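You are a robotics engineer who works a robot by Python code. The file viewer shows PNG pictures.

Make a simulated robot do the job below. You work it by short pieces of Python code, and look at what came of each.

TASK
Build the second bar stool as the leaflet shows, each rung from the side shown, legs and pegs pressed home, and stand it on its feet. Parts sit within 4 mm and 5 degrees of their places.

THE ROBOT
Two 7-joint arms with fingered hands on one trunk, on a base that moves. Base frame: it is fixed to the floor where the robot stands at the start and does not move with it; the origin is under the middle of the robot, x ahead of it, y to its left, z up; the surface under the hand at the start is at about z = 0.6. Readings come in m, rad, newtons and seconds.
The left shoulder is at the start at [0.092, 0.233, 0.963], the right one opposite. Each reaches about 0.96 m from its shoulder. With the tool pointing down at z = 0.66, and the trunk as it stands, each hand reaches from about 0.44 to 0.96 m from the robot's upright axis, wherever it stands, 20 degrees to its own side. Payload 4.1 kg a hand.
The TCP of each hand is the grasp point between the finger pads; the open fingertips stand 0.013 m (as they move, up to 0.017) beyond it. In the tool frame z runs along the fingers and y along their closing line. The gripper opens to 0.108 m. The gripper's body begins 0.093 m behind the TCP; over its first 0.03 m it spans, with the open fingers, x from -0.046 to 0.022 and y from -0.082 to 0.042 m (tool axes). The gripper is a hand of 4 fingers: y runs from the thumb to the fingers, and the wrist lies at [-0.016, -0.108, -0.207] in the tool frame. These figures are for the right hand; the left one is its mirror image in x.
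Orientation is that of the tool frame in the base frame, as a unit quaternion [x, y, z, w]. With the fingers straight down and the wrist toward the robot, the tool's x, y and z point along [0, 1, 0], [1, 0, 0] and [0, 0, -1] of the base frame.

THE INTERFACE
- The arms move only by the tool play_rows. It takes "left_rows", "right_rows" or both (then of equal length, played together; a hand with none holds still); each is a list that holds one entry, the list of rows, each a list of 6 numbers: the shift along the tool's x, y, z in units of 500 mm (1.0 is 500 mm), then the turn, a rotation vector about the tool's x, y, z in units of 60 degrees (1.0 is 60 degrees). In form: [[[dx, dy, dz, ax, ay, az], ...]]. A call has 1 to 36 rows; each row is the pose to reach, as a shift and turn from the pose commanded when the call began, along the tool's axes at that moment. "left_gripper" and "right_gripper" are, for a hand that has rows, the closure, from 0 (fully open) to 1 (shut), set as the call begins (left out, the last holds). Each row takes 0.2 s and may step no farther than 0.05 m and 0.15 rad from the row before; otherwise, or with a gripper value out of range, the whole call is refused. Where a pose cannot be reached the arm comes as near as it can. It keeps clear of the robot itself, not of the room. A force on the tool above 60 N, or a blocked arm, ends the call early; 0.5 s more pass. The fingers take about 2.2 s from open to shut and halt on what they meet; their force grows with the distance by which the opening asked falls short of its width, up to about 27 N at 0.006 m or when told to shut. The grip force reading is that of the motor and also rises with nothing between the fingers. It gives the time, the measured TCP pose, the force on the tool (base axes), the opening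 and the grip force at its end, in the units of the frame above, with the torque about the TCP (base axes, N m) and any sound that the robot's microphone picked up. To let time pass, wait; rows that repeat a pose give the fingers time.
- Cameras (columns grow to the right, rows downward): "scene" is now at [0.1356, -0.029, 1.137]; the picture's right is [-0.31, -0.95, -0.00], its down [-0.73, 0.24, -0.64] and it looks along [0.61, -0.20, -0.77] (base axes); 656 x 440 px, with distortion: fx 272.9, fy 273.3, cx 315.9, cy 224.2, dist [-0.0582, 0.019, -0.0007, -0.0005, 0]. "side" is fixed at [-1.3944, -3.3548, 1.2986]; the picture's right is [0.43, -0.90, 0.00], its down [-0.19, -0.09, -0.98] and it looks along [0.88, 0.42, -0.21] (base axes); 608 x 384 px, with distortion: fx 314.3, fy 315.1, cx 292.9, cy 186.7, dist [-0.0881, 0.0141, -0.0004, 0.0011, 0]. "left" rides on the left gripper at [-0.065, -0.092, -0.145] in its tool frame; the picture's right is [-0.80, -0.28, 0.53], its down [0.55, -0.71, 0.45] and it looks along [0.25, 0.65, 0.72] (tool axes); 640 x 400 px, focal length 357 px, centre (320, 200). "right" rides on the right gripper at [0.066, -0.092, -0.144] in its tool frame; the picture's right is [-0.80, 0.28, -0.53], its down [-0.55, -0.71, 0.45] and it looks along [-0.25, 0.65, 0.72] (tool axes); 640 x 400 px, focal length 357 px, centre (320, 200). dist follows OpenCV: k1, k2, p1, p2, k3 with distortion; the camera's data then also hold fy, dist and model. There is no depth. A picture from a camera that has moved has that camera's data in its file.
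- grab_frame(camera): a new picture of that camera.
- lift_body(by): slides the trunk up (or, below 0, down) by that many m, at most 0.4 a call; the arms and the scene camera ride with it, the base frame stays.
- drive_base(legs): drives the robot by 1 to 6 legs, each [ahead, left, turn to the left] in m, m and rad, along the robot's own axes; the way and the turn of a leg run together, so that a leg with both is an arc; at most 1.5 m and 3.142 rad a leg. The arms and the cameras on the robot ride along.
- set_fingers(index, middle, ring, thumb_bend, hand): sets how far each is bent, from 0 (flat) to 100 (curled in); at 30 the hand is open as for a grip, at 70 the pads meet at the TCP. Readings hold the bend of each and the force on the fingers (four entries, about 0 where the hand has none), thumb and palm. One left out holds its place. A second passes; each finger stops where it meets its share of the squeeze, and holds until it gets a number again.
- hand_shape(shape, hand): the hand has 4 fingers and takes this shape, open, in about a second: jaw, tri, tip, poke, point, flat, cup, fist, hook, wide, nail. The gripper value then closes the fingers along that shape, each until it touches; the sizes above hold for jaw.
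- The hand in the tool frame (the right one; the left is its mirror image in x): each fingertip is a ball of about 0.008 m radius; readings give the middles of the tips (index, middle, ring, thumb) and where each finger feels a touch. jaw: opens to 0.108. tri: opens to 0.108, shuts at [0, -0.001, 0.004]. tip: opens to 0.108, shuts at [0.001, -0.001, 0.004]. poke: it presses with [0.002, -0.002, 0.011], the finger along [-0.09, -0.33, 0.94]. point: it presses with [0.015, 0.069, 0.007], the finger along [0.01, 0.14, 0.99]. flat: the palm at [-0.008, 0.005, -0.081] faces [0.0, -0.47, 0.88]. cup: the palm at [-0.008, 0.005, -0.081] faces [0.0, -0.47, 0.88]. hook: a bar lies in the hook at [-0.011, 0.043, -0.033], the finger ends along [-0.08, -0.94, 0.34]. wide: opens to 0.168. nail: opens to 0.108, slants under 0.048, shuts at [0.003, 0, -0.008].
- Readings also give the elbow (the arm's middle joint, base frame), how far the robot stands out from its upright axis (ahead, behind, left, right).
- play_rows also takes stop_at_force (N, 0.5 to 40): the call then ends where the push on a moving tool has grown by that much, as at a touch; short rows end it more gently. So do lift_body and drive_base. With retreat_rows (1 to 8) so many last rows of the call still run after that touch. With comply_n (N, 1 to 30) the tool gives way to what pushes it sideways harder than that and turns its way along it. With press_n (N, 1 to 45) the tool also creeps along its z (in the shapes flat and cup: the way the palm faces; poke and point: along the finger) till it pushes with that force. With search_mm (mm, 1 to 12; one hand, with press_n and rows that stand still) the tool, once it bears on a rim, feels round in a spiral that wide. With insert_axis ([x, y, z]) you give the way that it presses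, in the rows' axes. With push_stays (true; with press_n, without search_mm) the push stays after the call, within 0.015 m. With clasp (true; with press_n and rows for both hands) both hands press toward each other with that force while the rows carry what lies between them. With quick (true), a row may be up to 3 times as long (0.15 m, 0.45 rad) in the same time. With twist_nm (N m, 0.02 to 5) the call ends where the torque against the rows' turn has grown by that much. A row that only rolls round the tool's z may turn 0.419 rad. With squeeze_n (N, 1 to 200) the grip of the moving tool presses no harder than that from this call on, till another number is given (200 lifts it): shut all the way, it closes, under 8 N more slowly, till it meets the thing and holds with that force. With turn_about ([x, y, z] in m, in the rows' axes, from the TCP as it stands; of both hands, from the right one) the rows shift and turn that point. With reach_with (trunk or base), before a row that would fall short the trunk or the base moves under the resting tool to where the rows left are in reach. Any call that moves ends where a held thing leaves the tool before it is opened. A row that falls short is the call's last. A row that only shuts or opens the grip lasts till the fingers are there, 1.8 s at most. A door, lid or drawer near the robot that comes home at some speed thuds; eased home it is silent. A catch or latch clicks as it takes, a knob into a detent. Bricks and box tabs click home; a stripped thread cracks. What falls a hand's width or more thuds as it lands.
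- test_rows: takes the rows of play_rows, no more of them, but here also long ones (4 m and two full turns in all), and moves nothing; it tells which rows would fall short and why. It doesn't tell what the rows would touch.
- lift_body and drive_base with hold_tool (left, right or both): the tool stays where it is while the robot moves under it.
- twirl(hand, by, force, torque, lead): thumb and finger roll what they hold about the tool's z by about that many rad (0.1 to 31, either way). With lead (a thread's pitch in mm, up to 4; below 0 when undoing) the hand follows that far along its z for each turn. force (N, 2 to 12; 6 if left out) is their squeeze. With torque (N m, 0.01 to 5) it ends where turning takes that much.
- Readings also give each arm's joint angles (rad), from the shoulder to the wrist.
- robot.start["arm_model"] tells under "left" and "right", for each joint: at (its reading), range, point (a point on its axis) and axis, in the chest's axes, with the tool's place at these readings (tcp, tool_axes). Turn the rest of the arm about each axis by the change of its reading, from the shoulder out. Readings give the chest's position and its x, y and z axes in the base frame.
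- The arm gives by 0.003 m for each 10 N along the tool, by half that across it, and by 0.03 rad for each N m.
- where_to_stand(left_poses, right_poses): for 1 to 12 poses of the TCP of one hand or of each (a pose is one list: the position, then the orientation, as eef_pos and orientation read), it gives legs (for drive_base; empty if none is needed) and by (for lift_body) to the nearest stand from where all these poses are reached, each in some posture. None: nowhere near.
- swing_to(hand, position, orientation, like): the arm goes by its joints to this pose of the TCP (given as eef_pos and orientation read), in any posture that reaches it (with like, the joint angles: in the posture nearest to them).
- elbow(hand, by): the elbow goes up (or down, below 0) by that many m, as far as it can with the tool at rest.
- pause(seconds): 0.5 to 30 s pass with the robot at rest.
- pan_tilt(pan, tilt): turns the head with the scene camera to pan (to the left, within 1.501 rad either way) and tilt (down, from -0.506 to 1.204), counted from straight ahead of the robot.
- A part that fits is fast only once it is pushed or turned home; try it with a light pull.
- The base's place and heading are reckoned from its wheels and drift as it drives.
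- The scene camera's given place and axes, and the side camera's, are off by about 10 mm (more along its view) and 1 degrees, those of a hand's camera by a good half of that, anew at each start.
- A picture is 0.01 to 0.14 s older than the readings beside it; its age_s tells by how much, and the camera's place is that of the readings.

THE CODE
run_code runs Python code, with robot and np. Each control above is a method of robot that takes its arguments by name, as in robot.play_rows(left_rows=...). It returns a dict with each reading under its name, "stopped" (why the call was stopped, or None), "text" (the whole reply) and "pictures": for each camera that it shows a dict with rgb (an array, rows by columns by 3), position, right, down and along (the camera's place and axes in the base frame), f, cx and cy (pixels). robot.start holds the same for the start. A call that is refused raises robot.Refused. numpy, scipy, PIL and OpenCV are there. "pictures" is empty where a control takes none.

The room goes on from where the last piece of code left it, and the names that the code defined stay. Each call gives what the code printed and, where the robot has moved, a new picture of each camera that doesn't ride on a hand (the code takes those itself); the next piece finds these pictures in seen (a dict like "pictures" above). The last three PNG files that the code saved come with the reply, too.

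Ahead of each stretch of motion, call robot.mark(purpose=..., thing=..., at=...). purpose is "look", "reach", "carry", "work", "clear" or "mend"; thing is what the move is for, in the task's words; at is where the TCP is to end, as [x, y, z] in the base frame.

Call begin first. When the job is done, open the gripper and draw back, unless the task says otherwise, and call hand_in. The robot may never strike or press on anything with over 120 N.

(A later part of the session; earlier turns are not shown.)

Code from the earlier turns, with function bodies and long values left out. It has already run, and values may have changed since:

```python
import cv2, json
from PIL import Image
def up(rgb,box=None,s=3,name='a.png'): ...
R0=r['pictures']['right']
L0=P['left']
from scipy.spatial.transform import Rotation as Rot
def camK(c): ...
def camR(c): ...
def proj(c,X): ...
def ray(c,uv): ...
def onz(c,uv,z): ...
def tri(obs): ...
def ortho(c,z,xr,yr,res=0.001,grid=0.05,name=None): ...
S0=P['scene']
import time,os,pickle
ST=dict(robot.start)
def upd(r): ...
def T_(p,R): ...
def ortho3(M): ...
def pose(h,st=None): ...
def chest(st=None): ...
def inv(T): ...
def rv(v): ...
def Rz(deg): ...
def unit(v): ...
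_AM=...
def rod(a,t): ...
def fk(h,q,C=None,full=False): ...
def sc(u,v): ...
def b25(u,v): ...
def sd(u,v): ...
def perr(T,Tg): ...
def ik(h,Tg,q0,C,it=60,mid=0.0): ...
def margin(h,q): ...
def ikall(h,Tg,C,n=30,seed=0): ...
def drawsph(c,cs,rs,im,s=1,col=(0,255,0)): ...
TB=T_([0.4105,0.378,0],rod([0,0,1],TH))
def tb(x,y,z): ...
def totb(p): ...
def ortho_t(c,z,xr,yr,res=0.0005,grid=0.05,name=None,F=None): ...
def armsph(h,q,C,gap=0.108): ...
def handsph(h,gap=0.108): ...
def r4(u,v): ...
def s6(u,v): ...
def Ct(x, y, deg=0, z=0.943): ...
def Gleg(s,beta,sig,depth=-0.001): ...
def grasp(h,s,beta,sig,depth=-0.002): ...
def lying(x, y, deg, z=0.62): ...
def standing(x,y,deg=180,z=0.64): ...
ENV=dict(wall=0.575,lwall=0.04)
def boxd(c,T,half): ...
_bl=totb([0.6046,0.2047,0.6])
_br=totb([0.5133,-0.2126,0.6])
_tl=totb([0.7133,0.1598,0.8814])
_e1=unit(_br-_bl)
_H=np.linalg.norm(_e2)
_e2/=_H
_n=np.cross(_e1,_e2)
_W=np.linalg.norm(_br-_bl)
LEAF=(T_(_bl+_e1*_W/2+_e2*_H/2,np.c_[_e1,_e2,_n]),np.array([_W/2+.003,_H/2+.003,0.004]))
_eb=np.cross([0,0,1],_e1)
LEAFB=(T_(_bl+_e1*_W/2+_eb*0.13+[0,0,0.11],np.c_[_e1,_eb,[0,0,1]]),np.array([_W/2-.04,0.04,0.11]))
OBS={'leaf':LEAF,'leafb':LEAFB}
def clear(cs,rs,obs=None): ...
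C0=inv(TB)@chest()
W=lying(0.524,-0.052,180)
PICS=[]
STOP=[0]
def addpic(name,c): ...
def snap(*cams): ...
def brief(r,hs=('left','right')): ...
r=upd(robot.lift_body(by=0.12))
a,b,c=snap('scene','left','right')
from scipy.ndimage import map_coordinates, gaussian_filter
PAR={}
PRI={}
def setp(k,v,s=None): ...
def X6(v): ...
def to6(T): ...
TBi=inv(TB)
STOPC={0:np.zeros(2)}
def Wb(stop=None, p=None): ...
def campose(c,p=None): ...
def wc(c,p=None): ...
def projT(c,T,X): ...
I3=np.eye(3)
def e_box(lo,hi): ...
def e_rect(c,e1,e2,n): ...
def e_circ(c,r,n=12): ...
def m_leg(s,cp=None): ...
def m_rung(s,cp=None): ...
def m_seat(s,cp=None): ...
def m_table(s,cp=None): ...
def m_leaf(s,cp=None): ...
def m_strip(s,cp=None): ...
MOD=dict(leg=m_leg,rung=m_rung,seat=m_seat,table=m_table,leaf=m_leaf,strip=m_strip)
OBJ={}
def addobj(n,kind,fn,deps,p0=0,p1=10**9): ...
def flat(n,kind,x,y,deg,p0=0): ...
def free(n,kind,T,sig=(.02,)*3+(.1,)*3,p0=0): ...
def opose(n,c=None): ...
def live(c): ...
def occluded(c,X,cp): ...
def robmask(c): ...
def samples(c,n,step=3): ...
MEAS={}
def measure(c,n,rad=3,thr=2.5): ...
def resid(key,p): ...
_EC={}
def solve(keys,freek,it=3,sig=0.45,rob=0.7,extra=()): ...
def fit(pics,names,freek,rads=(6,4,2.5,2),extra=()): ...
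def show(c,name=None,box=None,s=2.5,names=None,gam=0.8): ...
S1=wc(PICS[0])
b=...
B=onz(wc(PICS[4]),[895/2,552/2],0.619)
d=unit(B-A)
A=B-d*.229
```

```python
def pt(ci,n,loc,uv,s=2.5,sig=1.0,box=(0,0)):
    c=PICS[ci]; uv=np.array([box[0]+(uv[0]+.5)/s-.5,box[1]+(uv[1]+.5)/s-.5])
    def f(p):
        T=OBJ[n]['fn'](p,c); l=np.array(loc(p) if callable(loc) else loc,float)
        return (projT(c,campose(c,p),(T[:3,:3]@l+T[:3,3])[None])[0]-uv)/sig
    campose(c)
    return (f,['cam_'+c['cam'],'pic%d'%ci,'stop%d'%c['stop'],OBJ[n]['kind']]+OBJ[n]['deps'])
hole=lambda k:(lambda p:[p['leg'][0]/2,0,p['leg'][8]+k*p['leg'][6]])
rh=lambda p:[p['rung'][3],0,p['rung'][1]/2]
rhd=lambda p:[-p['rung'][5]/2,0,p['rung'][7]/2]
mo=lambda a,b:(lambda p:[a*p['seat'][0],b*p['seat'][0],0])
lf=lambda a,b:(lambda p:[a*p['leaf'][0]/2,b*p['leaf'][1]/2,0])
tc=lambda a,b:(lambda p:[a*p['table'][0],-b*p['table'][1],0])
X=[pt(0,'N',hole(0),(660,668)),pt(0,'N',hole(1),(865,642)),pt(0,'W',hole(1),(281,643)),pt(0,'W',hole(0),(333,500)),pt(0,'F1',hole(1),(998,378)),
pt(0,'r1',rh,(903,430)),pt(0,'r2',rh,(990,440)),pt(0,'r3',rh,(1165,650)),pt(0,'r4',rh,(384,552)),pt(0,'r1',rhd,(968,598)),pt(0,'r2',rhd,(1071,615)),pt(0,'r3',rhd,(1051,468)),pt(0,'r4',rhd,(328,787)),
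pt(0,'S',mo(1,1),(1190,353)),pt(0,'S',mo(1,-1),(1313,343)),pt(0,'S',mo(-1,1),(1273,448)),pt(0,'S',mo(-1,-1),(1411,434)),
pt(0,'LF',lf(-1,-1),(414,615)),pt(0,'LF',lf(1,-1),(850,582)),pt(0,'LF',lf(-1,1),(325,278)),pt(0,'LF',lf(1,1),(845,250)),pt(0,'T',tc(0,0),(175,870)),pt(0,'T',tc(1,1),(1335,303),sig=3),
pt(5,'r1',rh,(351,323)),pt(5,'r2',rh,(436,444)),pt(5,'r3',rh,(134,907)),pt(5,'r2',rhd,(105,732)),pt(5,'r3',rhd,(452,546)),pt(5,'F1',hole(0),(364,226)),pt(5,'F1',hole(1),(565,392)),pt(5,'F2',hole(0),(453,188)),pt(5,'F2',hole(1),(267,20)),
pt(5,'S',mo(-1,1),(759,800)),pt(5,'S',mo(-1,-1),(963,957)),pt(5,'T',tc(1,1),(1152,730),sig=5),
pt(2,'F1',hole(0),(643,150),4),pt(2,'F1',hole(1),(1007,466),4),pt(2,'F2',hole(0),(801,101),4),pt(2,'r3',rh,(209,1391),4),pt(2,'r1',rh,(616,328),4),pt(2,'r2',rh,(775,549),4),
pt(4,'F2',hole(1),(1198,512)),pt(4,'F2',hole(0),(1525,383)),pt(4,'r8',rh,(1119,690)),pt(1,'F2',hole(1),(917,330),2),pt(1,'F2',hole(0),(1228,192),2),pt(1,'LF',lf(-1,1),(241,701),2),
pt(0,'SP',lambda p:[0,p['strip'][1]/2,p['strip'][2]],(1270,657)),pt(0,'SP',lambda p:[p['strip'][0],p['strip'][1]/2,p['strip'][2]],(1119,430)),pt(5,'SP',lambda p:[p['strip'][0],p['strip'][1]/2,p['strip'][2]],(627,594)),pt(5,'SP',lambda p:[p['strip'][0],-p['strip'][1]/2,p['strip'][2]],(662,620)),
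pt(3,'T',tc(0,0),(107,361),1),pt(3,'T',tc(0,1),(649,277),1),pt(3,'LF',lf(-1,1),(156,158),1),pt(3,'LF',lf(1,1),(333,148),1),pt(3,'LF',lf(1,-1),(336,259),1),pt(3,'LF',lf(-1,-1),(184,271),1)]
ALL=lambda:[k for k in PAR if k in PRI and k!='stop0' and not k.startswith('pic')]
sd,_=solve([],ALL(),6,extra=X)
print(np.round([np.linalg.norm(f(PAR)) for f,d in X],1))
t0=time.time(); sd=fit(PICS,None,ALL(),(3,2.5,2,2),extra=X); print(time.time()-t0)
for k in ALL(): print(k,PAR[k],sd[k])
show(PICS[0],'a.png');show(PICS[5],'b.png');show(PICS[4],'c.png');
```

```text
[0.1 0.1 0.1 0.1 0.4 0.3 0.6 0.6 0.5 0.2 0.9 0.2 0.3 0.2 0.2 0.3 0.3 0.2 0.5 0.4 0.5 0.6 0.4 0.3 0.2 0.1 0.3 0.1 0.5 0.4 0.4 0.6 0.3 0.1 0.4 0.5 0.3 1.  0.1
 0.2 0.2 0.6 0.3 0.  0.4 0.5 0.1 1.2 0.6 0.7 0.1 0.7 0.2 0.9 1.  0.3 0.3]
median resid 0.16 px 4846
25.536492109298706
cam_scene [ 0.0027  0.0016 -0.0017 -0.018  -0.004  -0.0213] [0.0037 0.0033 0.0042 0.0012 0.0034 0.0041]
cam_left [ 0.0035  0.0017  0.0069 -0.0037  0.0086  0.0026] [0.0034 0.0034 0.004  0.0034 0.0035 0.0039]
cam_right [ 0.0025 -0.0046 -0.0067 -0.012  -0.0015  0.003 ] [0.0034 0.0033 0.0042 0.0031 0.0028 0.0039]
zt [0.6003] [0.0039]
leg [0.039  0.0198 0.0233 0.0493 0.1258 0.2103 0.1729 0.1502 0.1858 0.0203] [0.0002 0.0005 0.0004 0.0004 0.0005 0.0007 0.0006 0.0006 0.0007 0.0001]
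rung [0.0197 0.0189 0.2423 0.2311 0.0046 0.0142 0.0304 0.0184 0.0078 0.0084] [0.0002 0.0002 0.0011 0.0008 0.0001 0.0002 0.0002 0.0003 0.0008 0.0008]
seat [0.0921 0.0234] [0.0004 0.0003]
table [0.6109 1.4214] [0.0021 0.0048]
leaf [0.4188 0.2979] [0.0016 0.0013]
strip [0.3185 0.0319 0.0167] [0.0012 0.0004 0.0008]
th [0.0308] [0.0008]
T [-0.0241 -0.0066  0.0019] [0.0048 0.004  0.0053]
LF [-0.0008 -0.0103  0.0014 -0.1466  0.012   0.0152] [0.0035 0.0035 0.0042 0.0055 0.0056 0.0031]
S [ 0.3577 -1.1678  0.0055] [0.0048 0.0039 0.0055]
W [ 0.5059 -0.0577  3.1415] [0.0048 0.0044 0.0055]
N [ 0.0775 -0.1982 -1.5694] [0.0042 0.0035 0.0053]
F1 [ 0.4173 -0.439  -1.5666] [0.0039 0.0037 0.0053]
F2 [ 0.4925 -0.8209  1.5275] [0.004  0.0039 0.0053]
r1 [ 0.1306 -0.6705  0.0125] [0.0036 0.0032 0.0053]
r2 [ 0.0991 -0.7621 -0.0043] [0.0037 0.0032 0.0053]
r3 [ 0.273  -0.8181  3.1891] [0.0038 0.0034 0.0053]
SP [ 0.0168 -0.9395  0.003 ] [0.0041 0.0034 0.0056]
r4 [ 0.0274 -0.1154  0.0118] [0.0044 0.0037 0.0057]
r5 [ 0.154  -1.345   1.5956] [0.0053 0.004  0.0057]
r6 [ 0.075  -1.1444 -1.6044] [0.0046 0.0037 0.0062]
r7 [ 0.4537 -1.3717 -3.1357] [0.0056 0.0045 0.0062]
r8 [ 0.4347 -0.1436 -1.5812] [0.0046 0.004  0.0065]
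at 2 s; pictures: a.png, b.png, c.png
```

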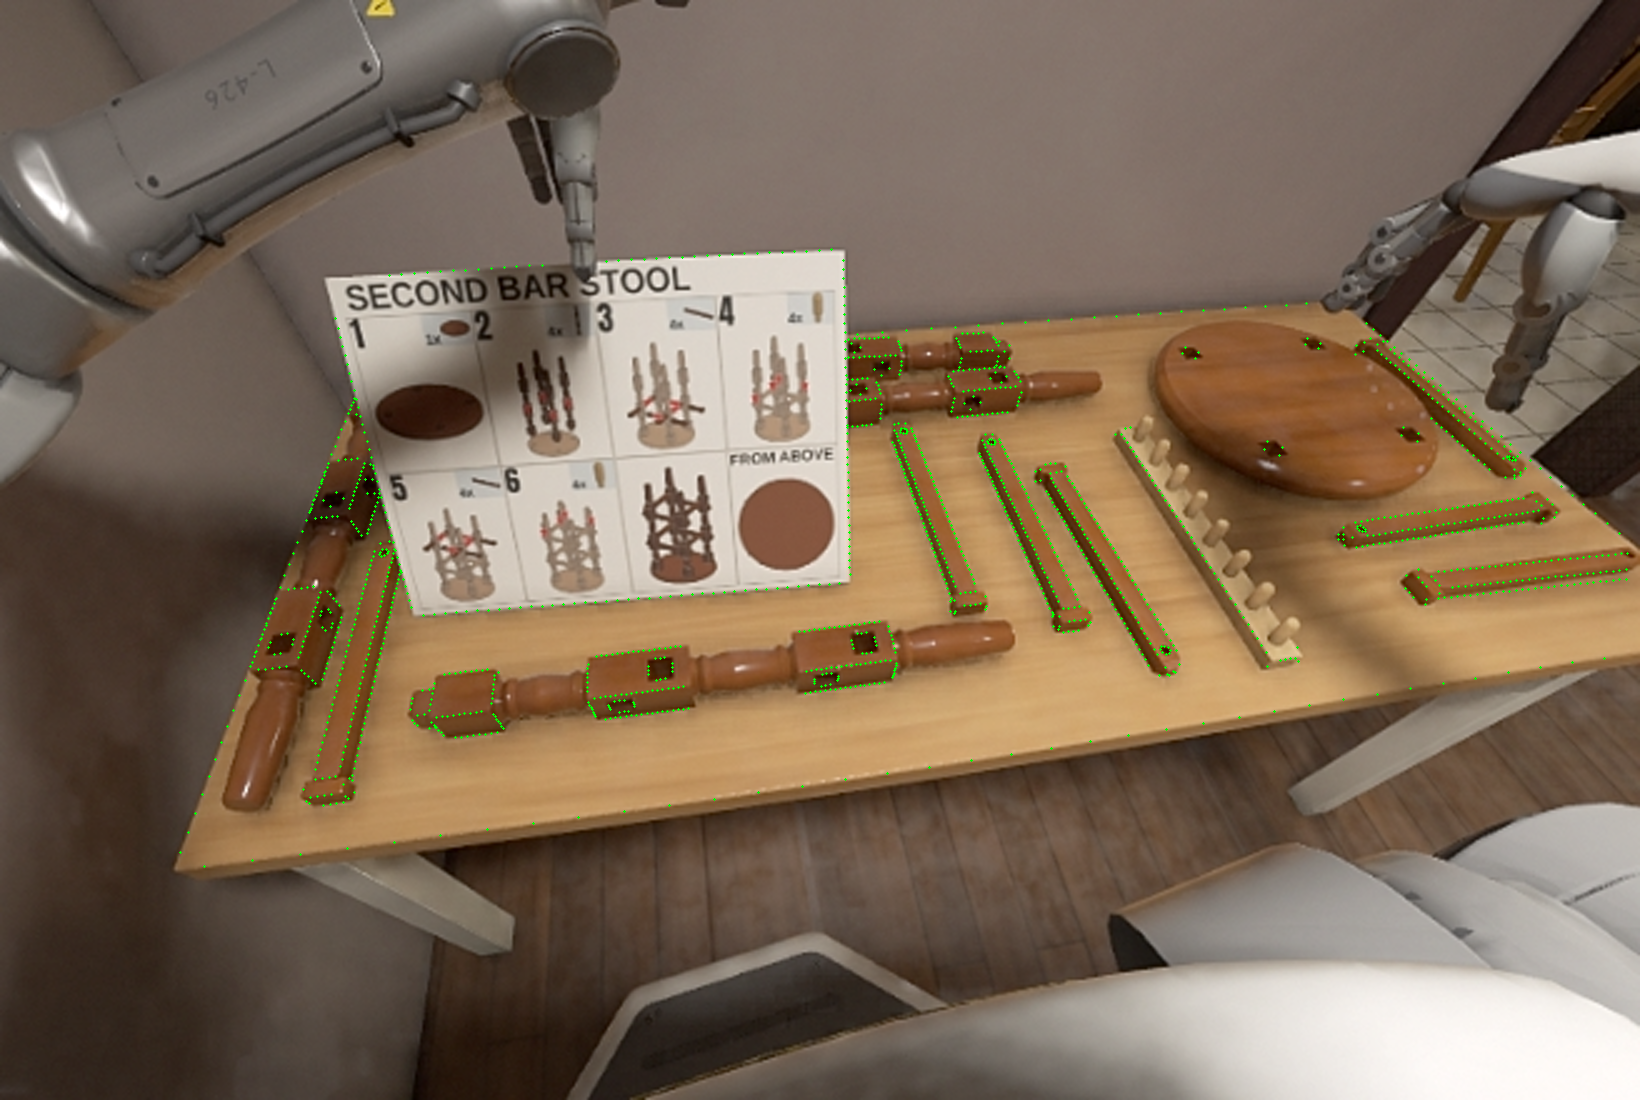

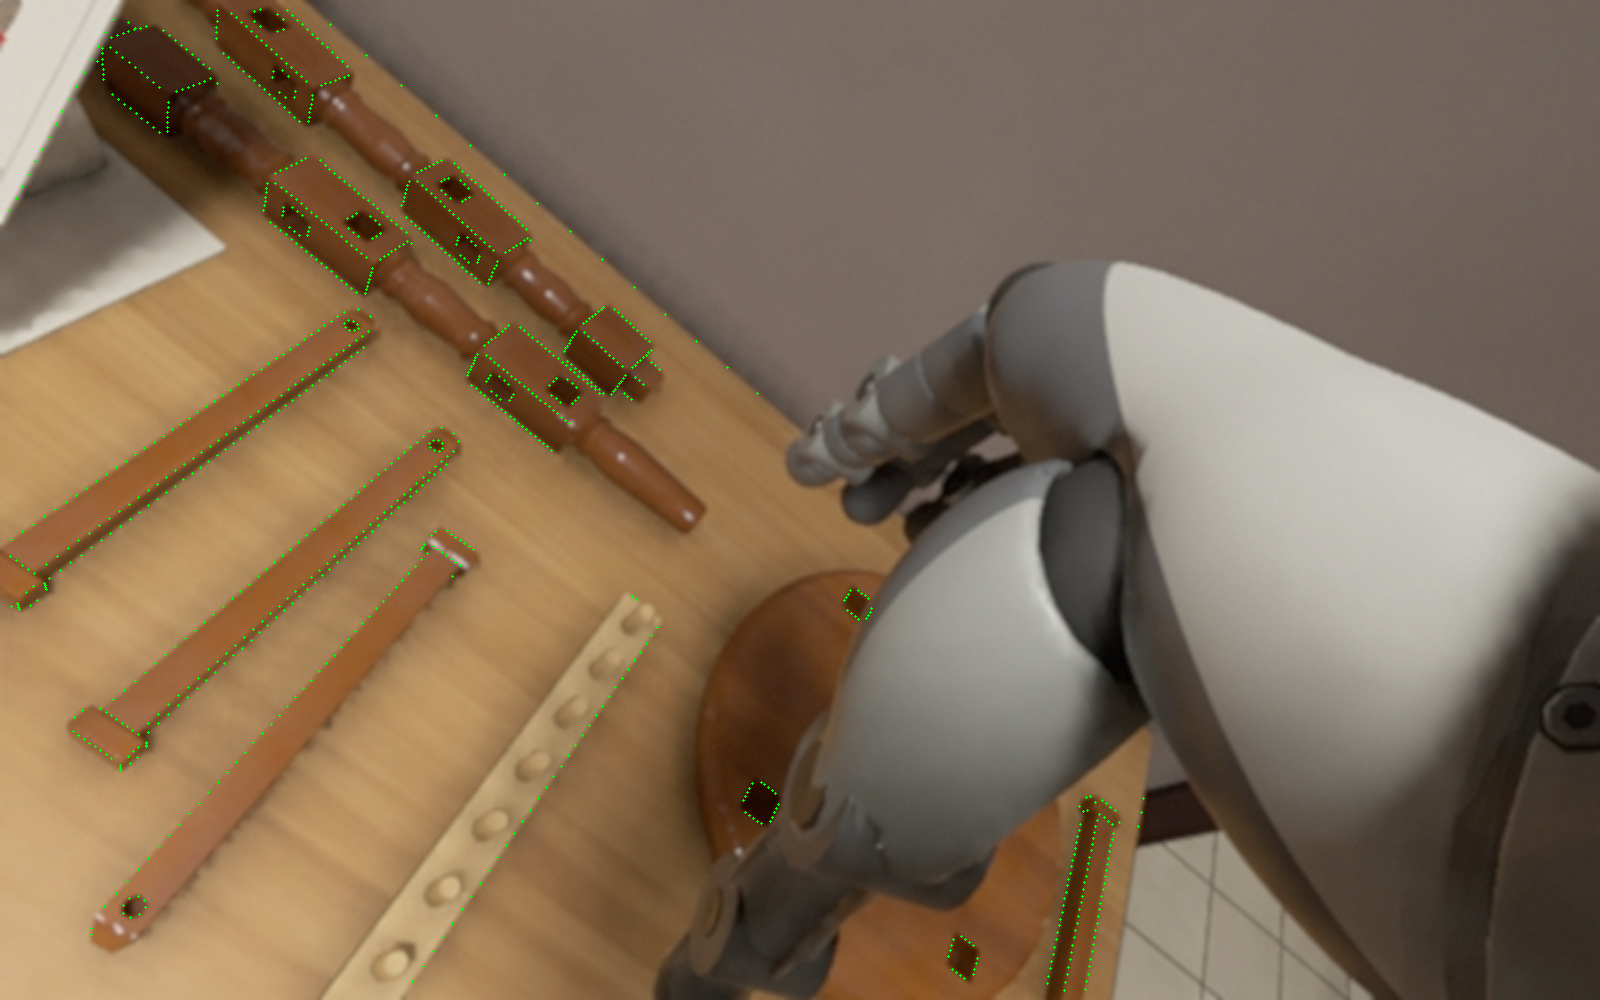

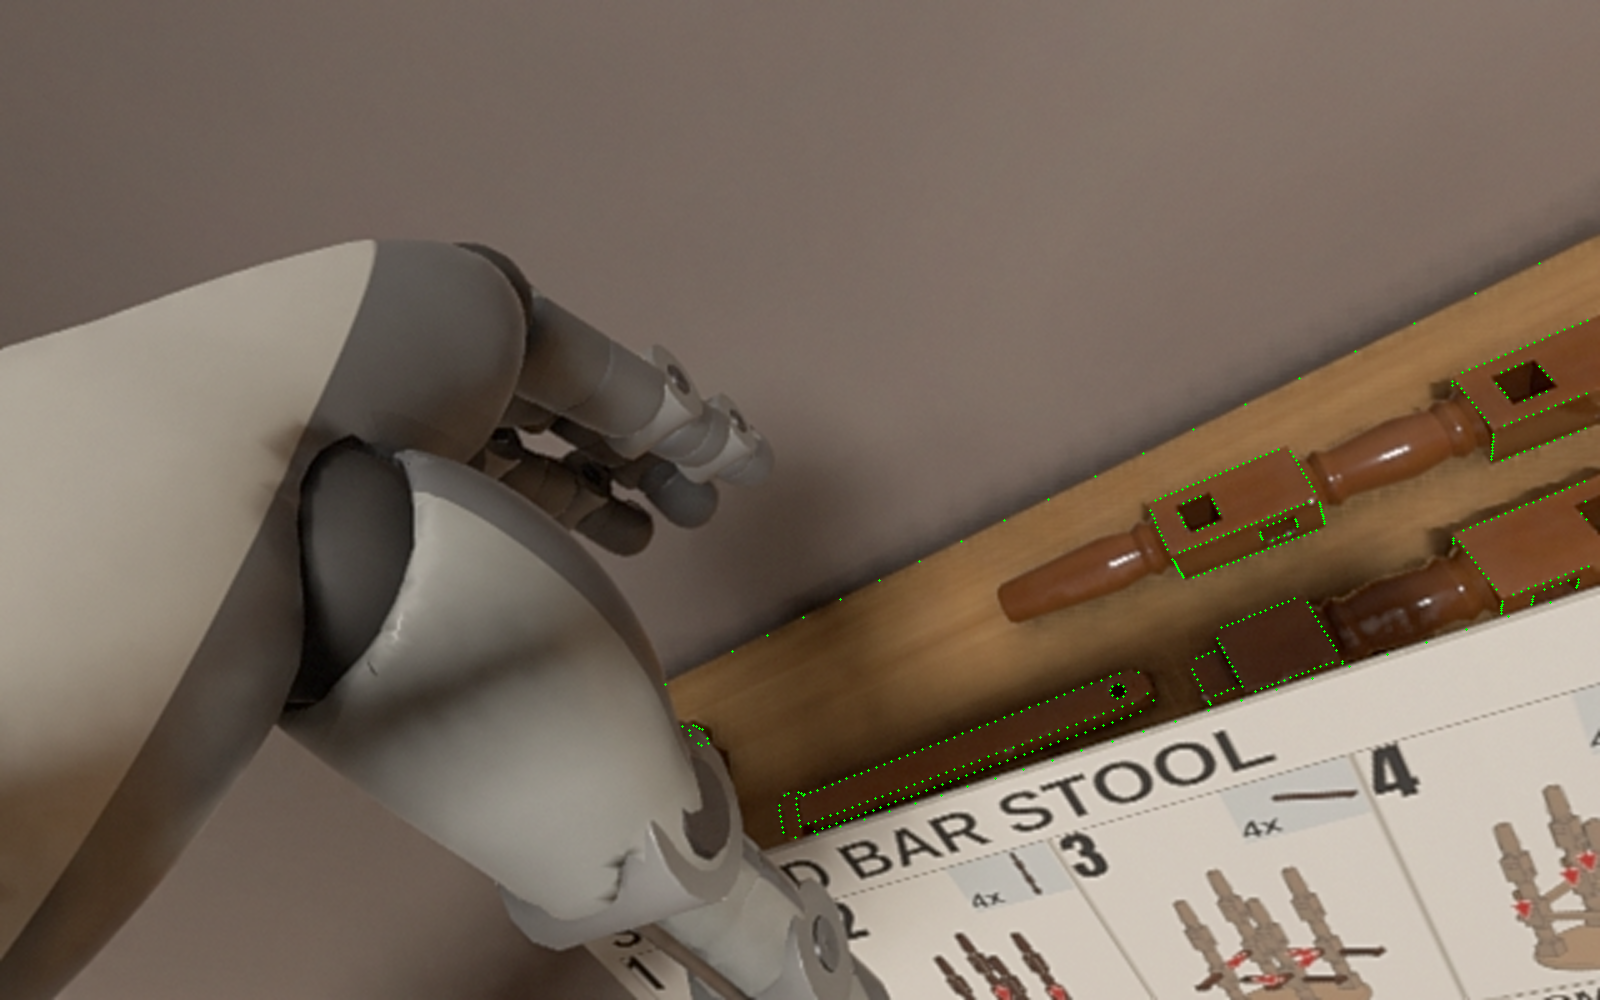

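```python
setp('leaf',[0.42,0.297],0.0005); X0=X
c3=wc(PICS[3]); c0=wc(PICS[0])
im=(255*(c3['rgb']/255.)**0.5).astype(np.uint8); up(im,(0,60,260,440),4,'a.png')
print(onz(c0,[b25(446,860),b25(416,1090)],0.0))
D=ray(c0,[b25(75,10),b25(250,260),b25(340,390)]); print(c0['position'],D)
for y in(0.03,0.04,0.05): print(y,[ (c0['position']+d*(y-c0['position'][1])/d[1]).round(3) for d in D])
c5=wc(PICS[5]); print(onz(c5,[b25(1140,845),b25(1215,830)],0.0))
up((255*(c5['rgb']/255.)**0.6).astype(np.uint8),(420,260,560,400),6,'b.png')
TL=opose('LF'); print(TL); print([ (TL@[a*.21,b*.1485,0,1])[:3] for a in(-1,1) for b in(-1,1)])
print('base plate',onz(c5,[b25(225,246),b25(0,354),b25(100,135)],0.6),'support',onz(c5,[b25(105,165),b25(30,195)],0.602))
```

```text
[[ 0.1503  0.0471  0.    ]
 [-0.151   0.0442  0.    ]]
[-0.2159 -0.4448  1.1375] [[ 0.8384  0.5212 -0.1596]
 [ 0.7943  0.4822 -0.3696]
 [ 0.7399  0.4384 -0.5103]]
0.03 [array([0.548, 0.03 , 0.992]), array([0.566, 0.03 , 0.774]), array([0.585, 0.03 , 0.585])]
0.04 [array([0.564, 0.04 , 0.989]), array([0.583, 0.04 , 0.766]), array([0.602, 0.04 , 0.573])]
0.05 [array([0.58 , 0.05 , 0.986]), array([0.599, 0.05 , 0.758]), array([0.619, 0.05 , 0.562])]
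[[ 0.9684 -2.028   0.    ]
 [ 1.1247 -2.2151  0.    ]]
[[-0.053   0.5113 -0.8578  0.2546]
 [-0.9986 -0.02    0.0497 -0.3594]
 [ 0.0082  0.8592  0.5116  0.7318]
 [ 0.      0.      0.      1.    ]]
[array([ 0.1898, -0.1468,  0.6024]), array([ 0.3417, -0.1527,  0.8576]), array([ 0.1676, -0.5662,  0.6059]), array([ 0.3194, -0.5721,  0.8611])]
base plate [[ 0.3604 -0.571   0.6   ]
 [ 0.2143 -0.5656  0.6   ]
 [ 0.3667 -0.4689  0.6   ]] support [[ 0.3502 -0.4901  0.602 ]
 [ 0.3009 -0.4896  0.602 ]]
at 2 s; pictures: a.png, b.png
```

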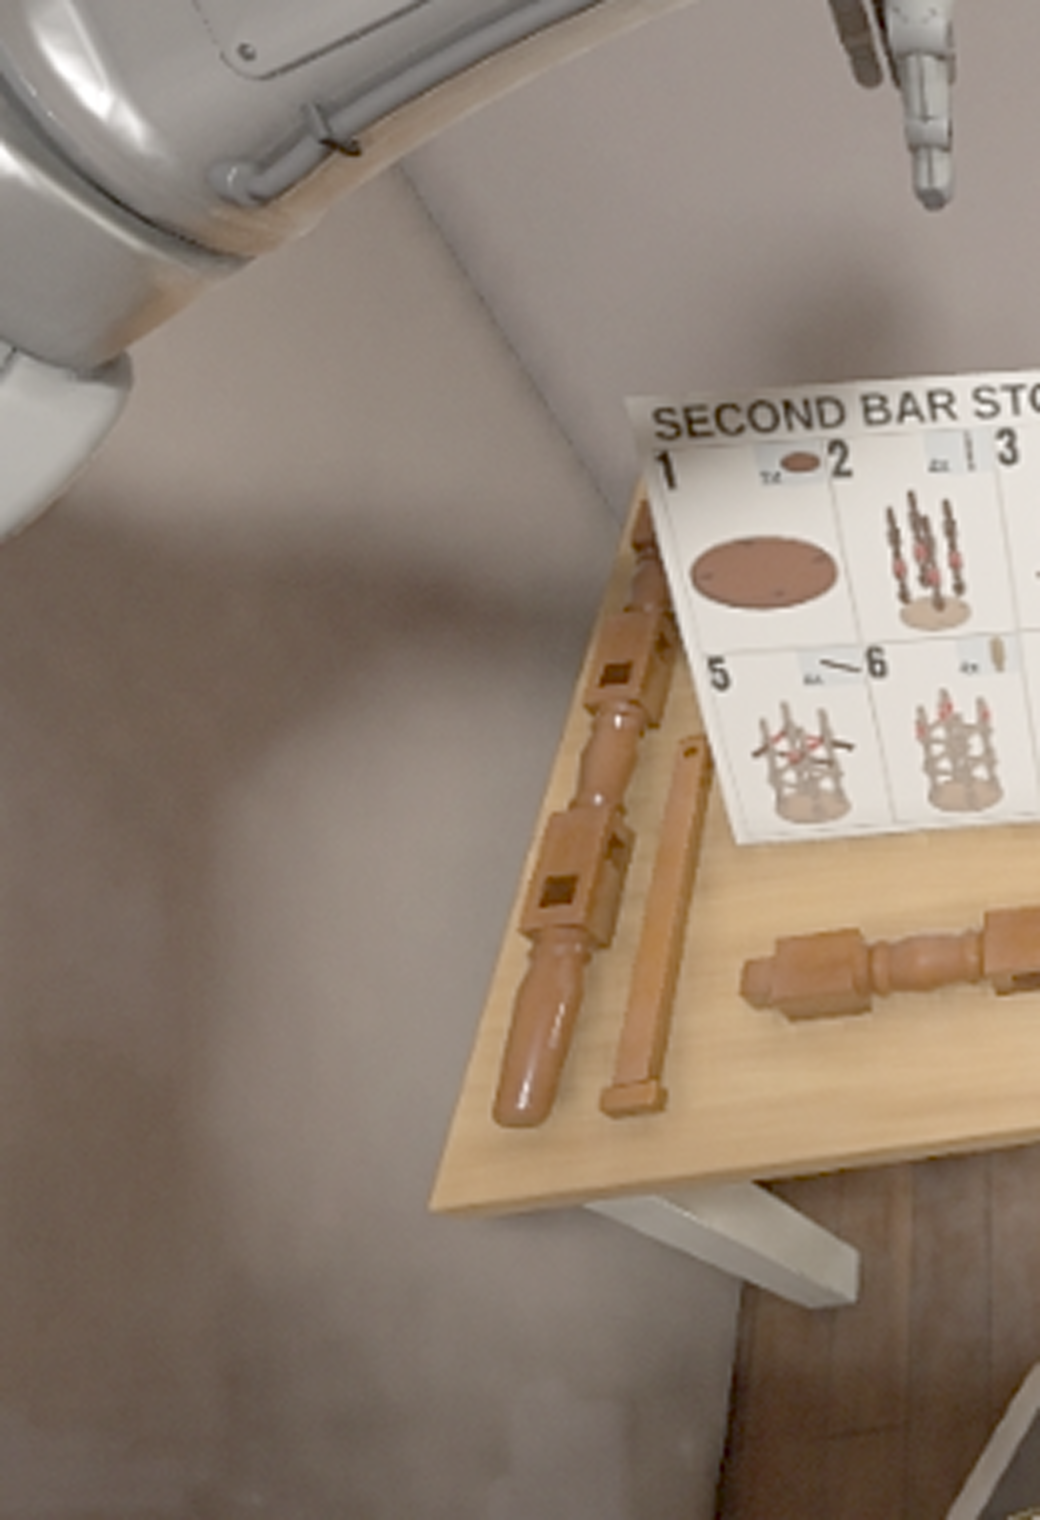

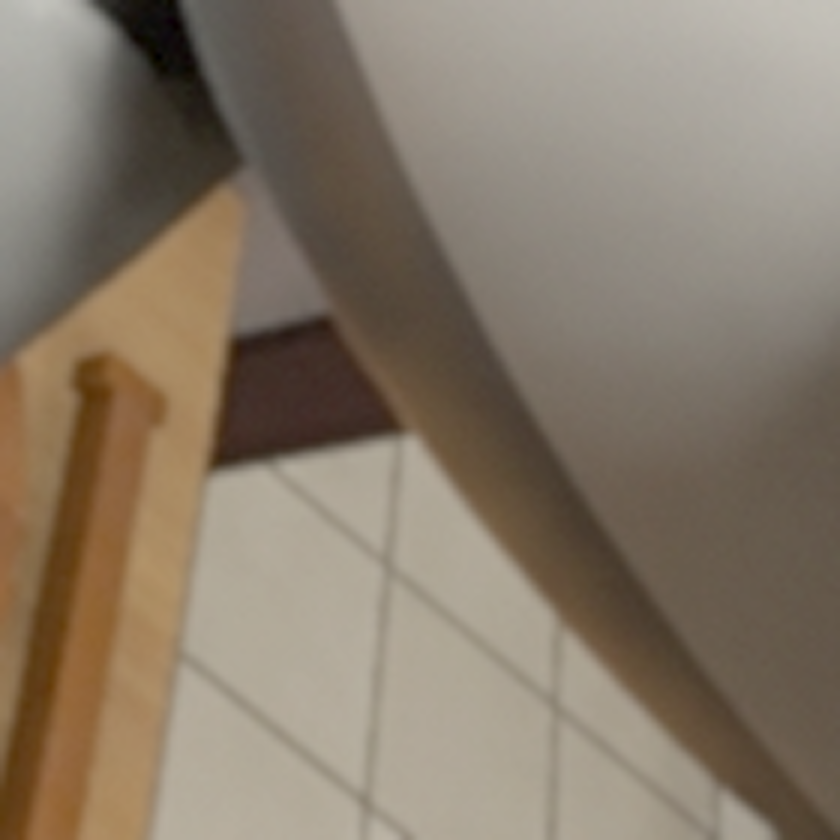

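```python
ENV.update(wall=0.595,lwall=0.042)
TL=opose('LF'); OBS['leaf']=(TL,np.array([.212,.15,.004]))
OBS['leafb']=(TL@T_([0,-0.03,-0.035],I3),np.array([.135,.11,.035]))
OBS['leafc']=(T_([0.32,-0.36,0.68],I3),np.array([.045,.135,.08]))
def clear(cs,rs,obs=None,lim=0.05,table=True):
    o={'wall':(ENV['wall']-cs[:,0]-rs),'lwall':(ENV['lwall']-cs[:,1]-rs)}
    if table:
        o['table']=boxd(cs,T_([0.281,-0.717,0.55],np.eye(3)),np.array([0.306,0.711,0.05]))-rs; o['table'][:4]+=0.03
    for k,(T,hf) in (OBS if obs is None else obs).items(): o[k]=boxd(cs,T,hf)-rs
    return {k:(round(float(v.min()),3),int(v.argmin())) for k,v in o.items() if v.min()<lim}
def CW(): return Wb()@chest()
def PW(h): return Wb()@pose(h)
def Q(h): return np.array(ST[h+'_joint angles'])
def bodyd(cs,rs,C):
    d=np.minimum(boxd(cs,C@T_([0.0,0,-0.1],I3),np.array([.15,.15,.19])),boxd(cs,C@T_([0.1,0,0.17],I3),np.array([.07,.07,.08])))-rs
    d[16:20]=1; return d
def score(h,q,C,gap=0.06,obs=None,other=None):
    cs,rs=armsph(h,q,C,gap); c=clear(cs,rs,obs,1); m=min(v[0] for v in c.values()); m=min(m,bodyd(cs,rs,C).min())
    if other is not None: m=min(m,(np.linalg.norm(cs[:,None]-other[0][None],axis=2)-rs[:,None]-other[1][None]).min())
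    return m
def manifold(h,Tg,C,n=25,seed=0):
    rs=np.random.RandomState(seed); r=_AM[h]['rng']; out=[]
    for i in range(n):
        q0=r[:,0]+(r[:,1]-r[:,0])*(0.1+0.8*rs.rand(7)); q,a,b=ik(h,Tg,q0,C,60,0.1)
        if a<0.002 and b<0.01 and all(np.abs(q-o).max()>0.12 for o in out): out.append(q)
    return out
def listik(h,Tg,C=None,gap=0.06,n=25,top=6,obs=None,mm=0.08):
    C=CW() if C is None else C; qs=[q for q in manifold(h,Tg,C,n) if margin(h,q)>mm]
    qs.sort(key=lambda q:-(min(score(h,q,C,gap,obs),0.04)*10+min(margin(h,q),0.5)))
    for q in qs[:top]: print('  ',q.round(2),'m%.2f'%margin(h,q),clear(*armsph(h,q,C,gap),obs),'elb',fk(h,q,C,True)[1][3].round(2))
    return qs
def swingcheck(h,q0,q1,C=None,gap=0.108,held=None,obs=None,other=True):
    C=CW() if C is None else C; worst={}; o='left' if h=='right' else 'right'; oc=armsph(o,Q(o),C) if other is True else other
    A=fk(h,q0,C)[:3,3];B=fk(h,q1,C)[:3,3];dev=0;low=9
    for t in np.linspace(0,1,25):
        q=q0+(q1-q0)*t; cs,rs=armsph(h,q,C,gap); T=fk(h,q,C); p=T[:3,3]
        bd=bodyd(cs,rs,C)
        if held is not None:
            hc=held[0]@T[:3,:3].T+p; bd=np.r_[bd,bodyd(np.r_[cs,hc],np.r_[rs,held[1]],C)[len(cs):]]; cs=np.r_[cs,hc]; rs=np.r_[rs,held[1]]
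        c=clear(cs,rs,obs,0.06); c['body']=(round(float(bd.min()),3),int(bd.argmin()))
        if oc is not None:
            d=(np.linalg.norm(cs[:,None]-oc[0][None],axis=2)-rs[:,None]-oc[1][None]).min(1); c['other']=(round(float(d.min()),3),int(d.argmin()))
        for k,v in c.items():
            if v[0]<0.06 and (k not in worst or v[0]<worst[k][0]): worst[k]=v+(round(t,2),)
        s=np.clip((p-A)@(B-A)/max((B-A)@(B-A),1e-9),0,1); dev=max(dev,np.linalg.norm(p-A-s*(B-A))); low=min(low,p[2]-min(A[2],B[2]))
    return worst,round(dev,2),round(low,2)
def up_(T,dz,dx=0,dy=0): T=T.copy(); T[:3,3]+=[dx,dy,dz]; return T
W=opose('W'); N=opose('N'); GL=grasp('left',0.186,25,1); GR=grasp('right',0.186,25,-1)
print('slide grip'); Ts=W@grasp('left',0.345,25,1,0.003); qa=listik('left',Ts)
print('slid'); listik('left',up_(Ts,0,-0.11))
print('grip'); listik('left',up_(W@GL,0,-0.11))
print('hover'); qh=listik('left',up_(Ts,0.12,-0.03,-0.02))
for q in qh[:6]: print(swingcheck('left',Q('left'),q))
print('N'); listik('right',N@GR)
```

```text
slide grip
   [ 0.14  0.21 -0.39  1.86 -0.5  -1.69  1.9 ] m0.31 {'lwall': (0.039, 4), 'table': (0.031, 5), 'leaf': (0.048, 3)} elb [-0.24 -0.11  0.69]
   [ 0.11 -0.03 -0.18  1.82 -0.68 -1.55  1.67] m0.37 {'lwall': (0.039, 5), 'table': (0.031, 5), 'leaf': (0.048, 3)} elb [-0.24 -0.2   0.69]
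   [ 0.1   0.1   0.02  2.05  2.64  1.64 -1.71] m0.22 {'lwall': (0.039, 5), 'table': (0.031, 5), 'leaf': (0.048, 3)} elb [-0.25 -0.14  0.69]
   [ 0.19  0.4  -0.57  1.89 -0.33 -1.78  2.11] m0.22 {'lwall': (0.024, 22), 'table': (0.031, 5), 'leaf': (0.048, 3)} elb [-0.23 -0.04  0.72]
   [ 0.09 -0.11  0.17  2.07  2.54  1.51 -1.9 ] m0.29 {'lwall': (0.039, 5), 'table': (0.031, 5), 'leaf': (0.048, 3)} elb [-0.25 -0.21  0.69]
   [ 0.13 -0.3   0.07  1.8  -0.86 -1.35  1.44] m0.11 {'lwall': (0.039, 5), 'table': (0.031, 5), 'leaf': (0.048, 3)} elb [-0.23 -0.29  0.7 ]
slid
   [-0.15  0.12 -0.35  2.12 -0.65 -1.63  1.76] m0.38 {'lwall': (0.039, 5), 'table': (0.031, 5)} elb [-0.35 -0.16  0.68]
   [-0.19  0.02  0.06  2.33  2.65  1.58 -1.82] m0.18 {'lwall': (0.039, 5), 'table': (0.031, 5)} elb [-0.36 -0.18  0.68]
   [-0.06  0.45 -0.6   2.16 -0.44 -1.81  2.11] m0.20 {'lwall': (0.017, 22), 'table': (0.031, 5)} elb [-0.34 -0.04  0.71]
   [-0.2  -0.19  0.18  2.34  2.6   1.44 -2.01] m0.17 {'lwall': (0.039, 5), 'table': (0.031, 5)} elb [-0.35 -0.26  0.69]
   [-0.17 -0.31 -0.04  2.09 -0.83 -1.34  1.38] m0.10 {'lwall': (0.039, 5), 'table': (0.031, 5)} elb [-0.32 -0.31  0.7 ]
   [ 1.39  0.89 -2.46  2.35  0.45 -1.57 -2.5 ] m0.10 {'lwall': (-0.086, 22), 'table': (0.031, 5)} elb [-0.01  0.07  1.06]
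grip
   [ 0.28  0.32 -0.52  1.73 -0.34 -1.71  2.07] m0.29 {'lwall': (0.039, 5), 'table': (0.026, 5), 'leaf': (0.038, 8)} elb [-0.19 -0.07  0.72]
   [ 0.21  0.05  0.07  1.9   2.6   1.58 -1.72] m0.26 {'lwall': (0.039, 5), 'table': (0.026, 5), 'leaf': (0.038, 8)} elb [-0.21 -0.16  0.7 ]
   [ 0.22 -0.05 -0.13  1.66 -0.69 -1.5   1.69] m0.35 {'lwall': (0.039, 5), 'table': (0.026, 5), 'leaf': (0.038, 8)} elb [-0.2 -0.2  0.7]
   [ 1.41  0.82 -2.22  1.95  0.67 -1.36 -2.84] m0.16 {'lwall': (-0.06, 22), 'table': (0.026, 5), 'leaf': (0.038, 8)} elb [0.01 0.04 1.06]
   [ 0.85  0.87 -1.15  1.73 -2.71  1.67 -0.53] m0.15 {'lwall': (-0.106, 22), 'table': (0.026, 5), 'leaf': (0.038, 8)} elb [-0.08  0.09  0.92]
   [ 0.77  0.85 -1.03  1.74 -2.78  1.7  -0.62] m0.09 {'lwall': (-0.104, 22), 'table': (0.026, 5), 'leaf': (0.038, 8)} elb [-0.09  0.08  0.9 ]
hover
   [ 0.19 -0.1   0.12  2.37  2.46  1.87 -2.09] m0.14 {} elb [-0.21 -0.21  0.69]
   [ 0.22 -0.18 -0.11  2.09 -0.83 -1.78  1.34] m0.22 {} elb [-0.2  -0.25  0.7 ]
   [ 0.23 -0.31 -0.01  2.08 -0.91 -1.68  1.25] m0.10 {} elb [-0.19 -0.29  0.71]
   [ 1.35  1.05 -1.61  2.12 -2.3   1.73 -0.14] m0.27 {'lwall': (-0.119, 23)} elb [-0.04  0.1   1.09]
   [ 1.42  1.07 -1.98  2.41  0.71 -1.72 -2.89] m0.10 {'lwall': (-0.121, 23)} elb [-0.04  0.1   1.1 ]
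   [ 1.2   1.06 -1.41  2.14 -2.37  1.82 -0.24] m0.18 {'lwall': (-0.132, 22)} elb [-0.06  0.11  1.05]
({'body': (0.0, 21, np.float64(1.0)), 'lwall': (0.03, 5, np.float64(0.92))}, np.float64(0.27), np.float64(0.0))
({'leaf': (0.005, 0, np.float64(0.71)), 'body': (-0.032, 21, np.float64(1.0)), 'lwall': (0.042, 4, np.float64(1.0))}, np.float64(0.07), np.float64(0.0))
({'leaf': (0.011, 0, np.float64(0.75)), 'body': (-0.054, 21, np.float64(1.0)), 'lwall': (0.042, 5, np.float64(1.0))}, np.float64(0.07), np.float64(0.0))
({'lwall': (-0.119, 23, np.float64(1.0))}, np.float64(0.22), np.float64(-0.01))
({'lwall': (-0.121, 23, np.float64(1.0)), 'leaf': (0.018, 2, np.float64(0.46)), 'leafb': (0.05, 5, np.float64(0.54))}, np.float64(0.09), np.float64(0.0))
({'lwall': (-0.132, 22, np.float64(1.0))}, np.float64(0.21), np.float64(-0.01))
N
   [ 0.32  0.54 -1.25  2.19 -0.2  -1.36  1.75] m0.33 {'table': (0.026, 5), 'leaf': (0.043, 5), 'leafb': (0.048, 5)} elb [-0.09 -0.8   0.74]
   [ 0.01  0.27 -0.92  2.16 -0.26 -1.32  1.27] m0.35 {'table': (0.026, 5), 'leaf': (0.043, 5), 'leafb': (0.048, 5)} elb [-0.21 -0.74  0.69]
   [-0.21 -0.06 -0.69  2.14 -0.3  -1.26  0.81] m0.34 {'table': (0.026, 5), 'leaf': (0.043, 5), 'leafb': (0.048, 5)} elb [-0.31 -0.63  0.69]
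   [-0.27 -0.18 -0.62  2.14 -0.31 -1.24  0.66] m0.22 {'table': (0.026, 5), 'leaf': (0.043, 5), 'leafb': (0.048, 5)} elb [-0.33 -0.58  0.7 ]
   [-0.33 -0.3  -0.56  2.13 -0.32 -1.21  0.51] m0.10 {'table': (0.026, 5), 'leaf': (0.043, 5), 'leafb': (0.048, 5)} elb [-0.35 -0.54  0.71]
at 2 s; pictures: none, as the robot has not moved
```

```python
C=CW()@T_([-0.07,-0.15,0],I3); print(C[:3,3])
print('slide grip'); qa=listik('left',Ts,C,top=4)
print('slid'); listik('left',up_(Ts,0,-0.11),C,top=4)
print('grip'); listik('left',up_(W@GL,0,-0.11),C,top=4)
Th=up_(Ts,0.10,-0.04,-0.02)
print('hover'); qh=listik('left',Th,C,n=40)
for q in qh[:6]: print(swingcheck('left',Q('left'),q,C))
print('N'); listik('right',N@GR,C,top=4)
```

```text
[-0.3961 -0.5942  1.0629]
slide grip
   [ 0.24  0.37 -0.15  1.63 -0.27 -1.46  1.77] m0.55 {'lwall': (0.039, 5), 'table': (0.031, 5), 'leaf': (0.048, 3)} elb [-0.26 -0.2   0.72]
   [ 0.26  0.57 -0.36  1.66 -0.11 -1.5   1.99] m0.51 {'lwall': (0.039, 5), 'table': (0.031, 5), 'leaf': (0.048, 3)} elb [-0.27 -0.14  0.76]
   [ 0.32  0.03  0.25  1.58 -0.54 -1.31  1.4 ] m0.43 {'lwall': (0.039, 5), 'table': (0.031, 5), 'leaf': (0.048, 3)} elb [-0.22 -0.31  0.71]
   [ 0.39 -0.1   0.44  1.57 -0.65 -1.22  1.25] m0.30 {'lwall': (0.039, 5), 'table': (0.031, 5), 'leaf': (0.048, 3)} elb [-0.19 -0.36  0.72]
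slid
   [ 0.01  0.2   0.05  1.92 -0.38 -1.44  1.53] m0.56 {'lwall': (0.039, 4), 'table': (0.031, 5)} elb [-0.34 -0.26  0.69]
   [-0.02  0.5  -0.2   1.95 -0.22 -1.52  1.85] m0.49 {'lwall': (0.039, 5), 'table': (0.031, 5)} elb [-0.37 -0.17  0.72]
   [ 0.01  0.79 -0.45  1.99 -0.05 -1.54  2.19] m0.46 {'lwall': (0.039, 5), 'table': (0.031, 5)} elb [-0.37 -0.08  0.79]
   [ 0.17 -0.17  0.44  1.89 -0.56 -1.27  1.1 ] m0.23 {'lwall': (0.039, 5), 'table': (0.031, 5)} elb [-0.27 -0.39  0.69]
grip
   [ 0.36  0.29 -0.08  1.44 -0.33 -1.38  1.72] m0.62 {'lwall': (0.039, 5), 'table': (0.026, 5), 'leaf': (0.038, 8)} elb [-0.21 -0.22  0.73]
   [ 0.37  0.53 -0.38  1.49 -0.11 -1.44  1.98] m0.56 {'lwall': (0.039, 5), 'table': (0.026, 5), 'leaf': (0.038, 8)} elb [-0.22 -0.15  0.76]
   [ 0.41  0.09  0.19  1.4  -0.53 -1.28  1.51] m0.49 {'lwall': (0.039, 5), 'table': (0.026, 5), 'leaf': (0.038, 8)} elb [-0.18 -0.29  0.73]
   [ 0.49 -0.07  0.44  1.38 -0.68 -1.18  1.34] m0.34 {'lwall': (0.039, 5), 'table': (0.026, 5), 'leaf': (0.038, 8)} elb [-0.16 -0.34  0.74]
hover
   [ 0.25  0.43 -0.13  1.96 -0.22 -1.77  1.69] m0.23 {} elb [-0.26 -0.18  0.73]
   [ 1.75  1.13 -2.33  1.85 -2.27  1.07 -0.14] m0.23 {'lwall': (0.047, 22)} elb [-0.1  -0.07  1.19]
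   [ 0.28  0.81 -0.46  2.03  0.1  -1.79  2.13] m0.22 {'lwall': (0.048, 22)} elb [-0.28 -0.07  0.81]
   [ 0.25  0.65 -0.31  2.   -0.04 -1.8   1.94] m0.21 {} elb [-0.27 -0.11  0.77]
   [ 1.71 -0.27  2.27  1.85 -0.9  -0.57 -0.07] m0.13 {} elb [ 0.02 -0.49  1.06]
   [ 1.84 -0.11  2.48  1.87 -0.75 -0.45 -0.41] m0.09 {} elb [ 0.03 -0.45  1.12]
({'leaf': (-0.007, 0, np.float64(0.58)), 'leafb': (0.02, 1, np.float64(0.67)), 'leafc': (0.053, 1, np.float64(0.71)), 'lwall': (0.042, 5, np.float64(1.0))}, np.float64(0.09), np.float64(0.0))
({'leaf': (0.05, 0, np.float64(0.79)), 'leafb': (0.054, 0, np.float64(0.79)), 'lwall': (0.042, 5, np.float64(1.0))}, np.float64(0.14), np.float64(-0.01))
({'leaf': (-0.003, 0, np.float64(0.5)), 'leafb': (0.017, 0, np.float64(0.58)), 'leafc': (0.044, 1, np.float64(0.62)), 'lwall': (0.042, 5, np.float64(1.0))}, np.float64(0.08), np.float64(0.0))
({'leaf': (-0.006, 0, np.float64(0.54)), 'leafb': (0.015, 0, np.float64(0.62)), 'leafc': (0.044, 1, np.float64(0.67)), 'lwall': (0.042, 5, np.float64(1.0))}, np.float64(0.08), np.float64(0.0))
({'lwall': (-0.084, 5, np.float64(0.75))}, np.float64(0.6), np.float64(0.0))
({'lwall': (-0.147, 2, np.float64(0.75))}, np.float64(0.67), np.float64(0.0))
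N
   [ 1.41  0.23 -1.77  1.72 -2.67  1.18 -0.65] m0.19 {'table': (0.026, 5), 'leaf': (0.043, 5), 'leafb': (0.048, 5)} elb [ 0.09 -0.72  1.  ]
   [ 1.28  0.28 -1.64  1.73 -2.73  1.24 -0.81] m0.13 {'table': (0.026, 5), 'leaf': (0.043, 5), 'leafb': (0.048, 5)} elb [ 0.09 -0.75  0.96]
   [ 0.29 -0.01 -1.    1.74 -0.28 -1.33  1.42] m0.39 {'table': (0.026, 5), 'leaf': (0.043, 5), 'leafb': (0.048, 5)} elb [-0.18 -0.76  0.7 ]
   [ 0.21 -0.09 -0.92  1.73 -0.34 -1.3   1.3 ] m0.31 {'table': (0.026, 5), 'leaf': (0.043, 5), 'leafb': (0.048, 5)} elb [-0.21 -0.74  0.7 ]
at 2 s; pictures: none, as the robot has not moved
```

```python
def newstop():
    k=max(STOPC)+1; old=PAR['stop%d'%STOP[0]]; Wo=Wb(); STOPC[k]=np.array(ST['robot x, y, heading'][:2]); c=np.r_[STOPC[k],0,1]
    d=(TB@Wo@c)[:2]-STOPC[k]; STOP[0]=k; setp('stop%d'%k,[d[0],d[1],old[2]],[.03,.03,.05])
def STATIC(c): return [n for n in live(c) if not n.startswith('h_')]
def reloc(rads=(10,7,4,2.5,2),cams=('scene',)):
    cs=snap(*cams); cs=cs if isinstance(cs,list) else [cs]
    k='stop%d'%STOP[0]; sd=fit(cs,STATIC(cs[0]),[k],rads); print(k,PAR[k],sd[k],'chest',CW()[:3,3],np.degrees(np.arctan2(CW()[1,0],CW()[0,0]))); return cs
r=upd(robot.drive_base(legs=[[-0.07,-0.15,0]])); brief(r); newstop()
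cs=reloc(cams=('scene','left','right'))
show(cs[0],'a.png');show(cs[1],'b.png');show(cs[2],'c.png');
Th=up_(Ts,0.22,-0.08,-0.05)
qh=listik('left',Th,n=40)
for q in qh[:6]: print(swingcheck('left',Q('left'),q))
```

```text
t 4.1 stopped: None base [-0.0689, -0.1512, 0.001] chest z 1.0632
  left [0.5947, -0.1809, 1.0249] F [0.5, -0.1, -0.7] M [0.03, -0.03, -0.01] gap 0.1078 grip 0.1 ff [0.0, 0.1, 0.1, 0.1, 0.0, 0.0] q [1.497, 0.504, -0.937, 1.784, 0.962, -1.827, 1.379]
  right [0.3111, -0.7054, 1.0088] F [0.3, -0.3, -0.6] M [-0.04, 0.02, 0.01] gap 0.1075 grip 0.1 ff [0.0, 0.1, 0.1, 0.1, 0.1, 0.0] q [-0.597, 1.375, 1.126, 2.276, 1.58, -1.475, 0.414]
pics [(6, 'scene'), (7, 'left'), (8, 'right')]
median resid 0.18 px 2490
stop1 [0.0005 0.002  0.0007] [0.0004 0.0005 0.0007] chest [-0.3964 -0.5918  1.0632] 8.319575696264867
   [ 2.05 -0.25  2.36  2.1  -1.07 -0.6  -0.17] m0.15 {} elb [-0.01 -0.52  1.17]
   [ 0.58 -0.13  0.38  2.13 -0.76 -1.85  0.87] m0.16 {} elb [-0.13 -0.37  0.76]
   [ 0.65 -0.22  0.5   2.13 -0.84 -1.75  0.76] m0.18 {} elb [-0.11 -0.4   0.77]
   [ 1.76  1.44 -1.95  2.12 -2.16  1.41 -0.42] m0.39 {'lwall': (-0.009, 22)} elb [-0.2  -0.01  1.21]
   [ 0.68  1.32 -0.53  2.14 -2.4   1.87 -0.86] m0.14 {'lwall': (-0.044, 22)} elb [-0.25  0.02  1.02]
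   [ 0.72  1.38 -0.93  2.41  0.67 -1.84  2.69] m0.11 {'lwall': (-0.047, 22)} elb [-0.25  0.03  1.03]
({'lwall': (-0.078, 2, np.float64(0.75))}, np.float64(0.67), np.float64(0.0))
({'body': (0.03, 20, np.float64(1.0))}, np.float64(0.12), np.float64(-0.0))
({'body': (0.026, 20, np.float64(1.0))}, np.float64(0.15), np.float64(0.0))
({'lwall': (-0.009, 22, np.float64(1.0))}, np.float64(0.2), np.float64(-0.01))
({'lwall': (-0.044, 22, np.float64(1.0))}, np.float64(0.25), np.float64(-0.0))
({'lwall': (-0.047, 22, np.float64(1.0))}, np.float64(0.06), np.float64(0.0))
at 4 s; pictures: scene, side, a.png, b.png, c.png
```

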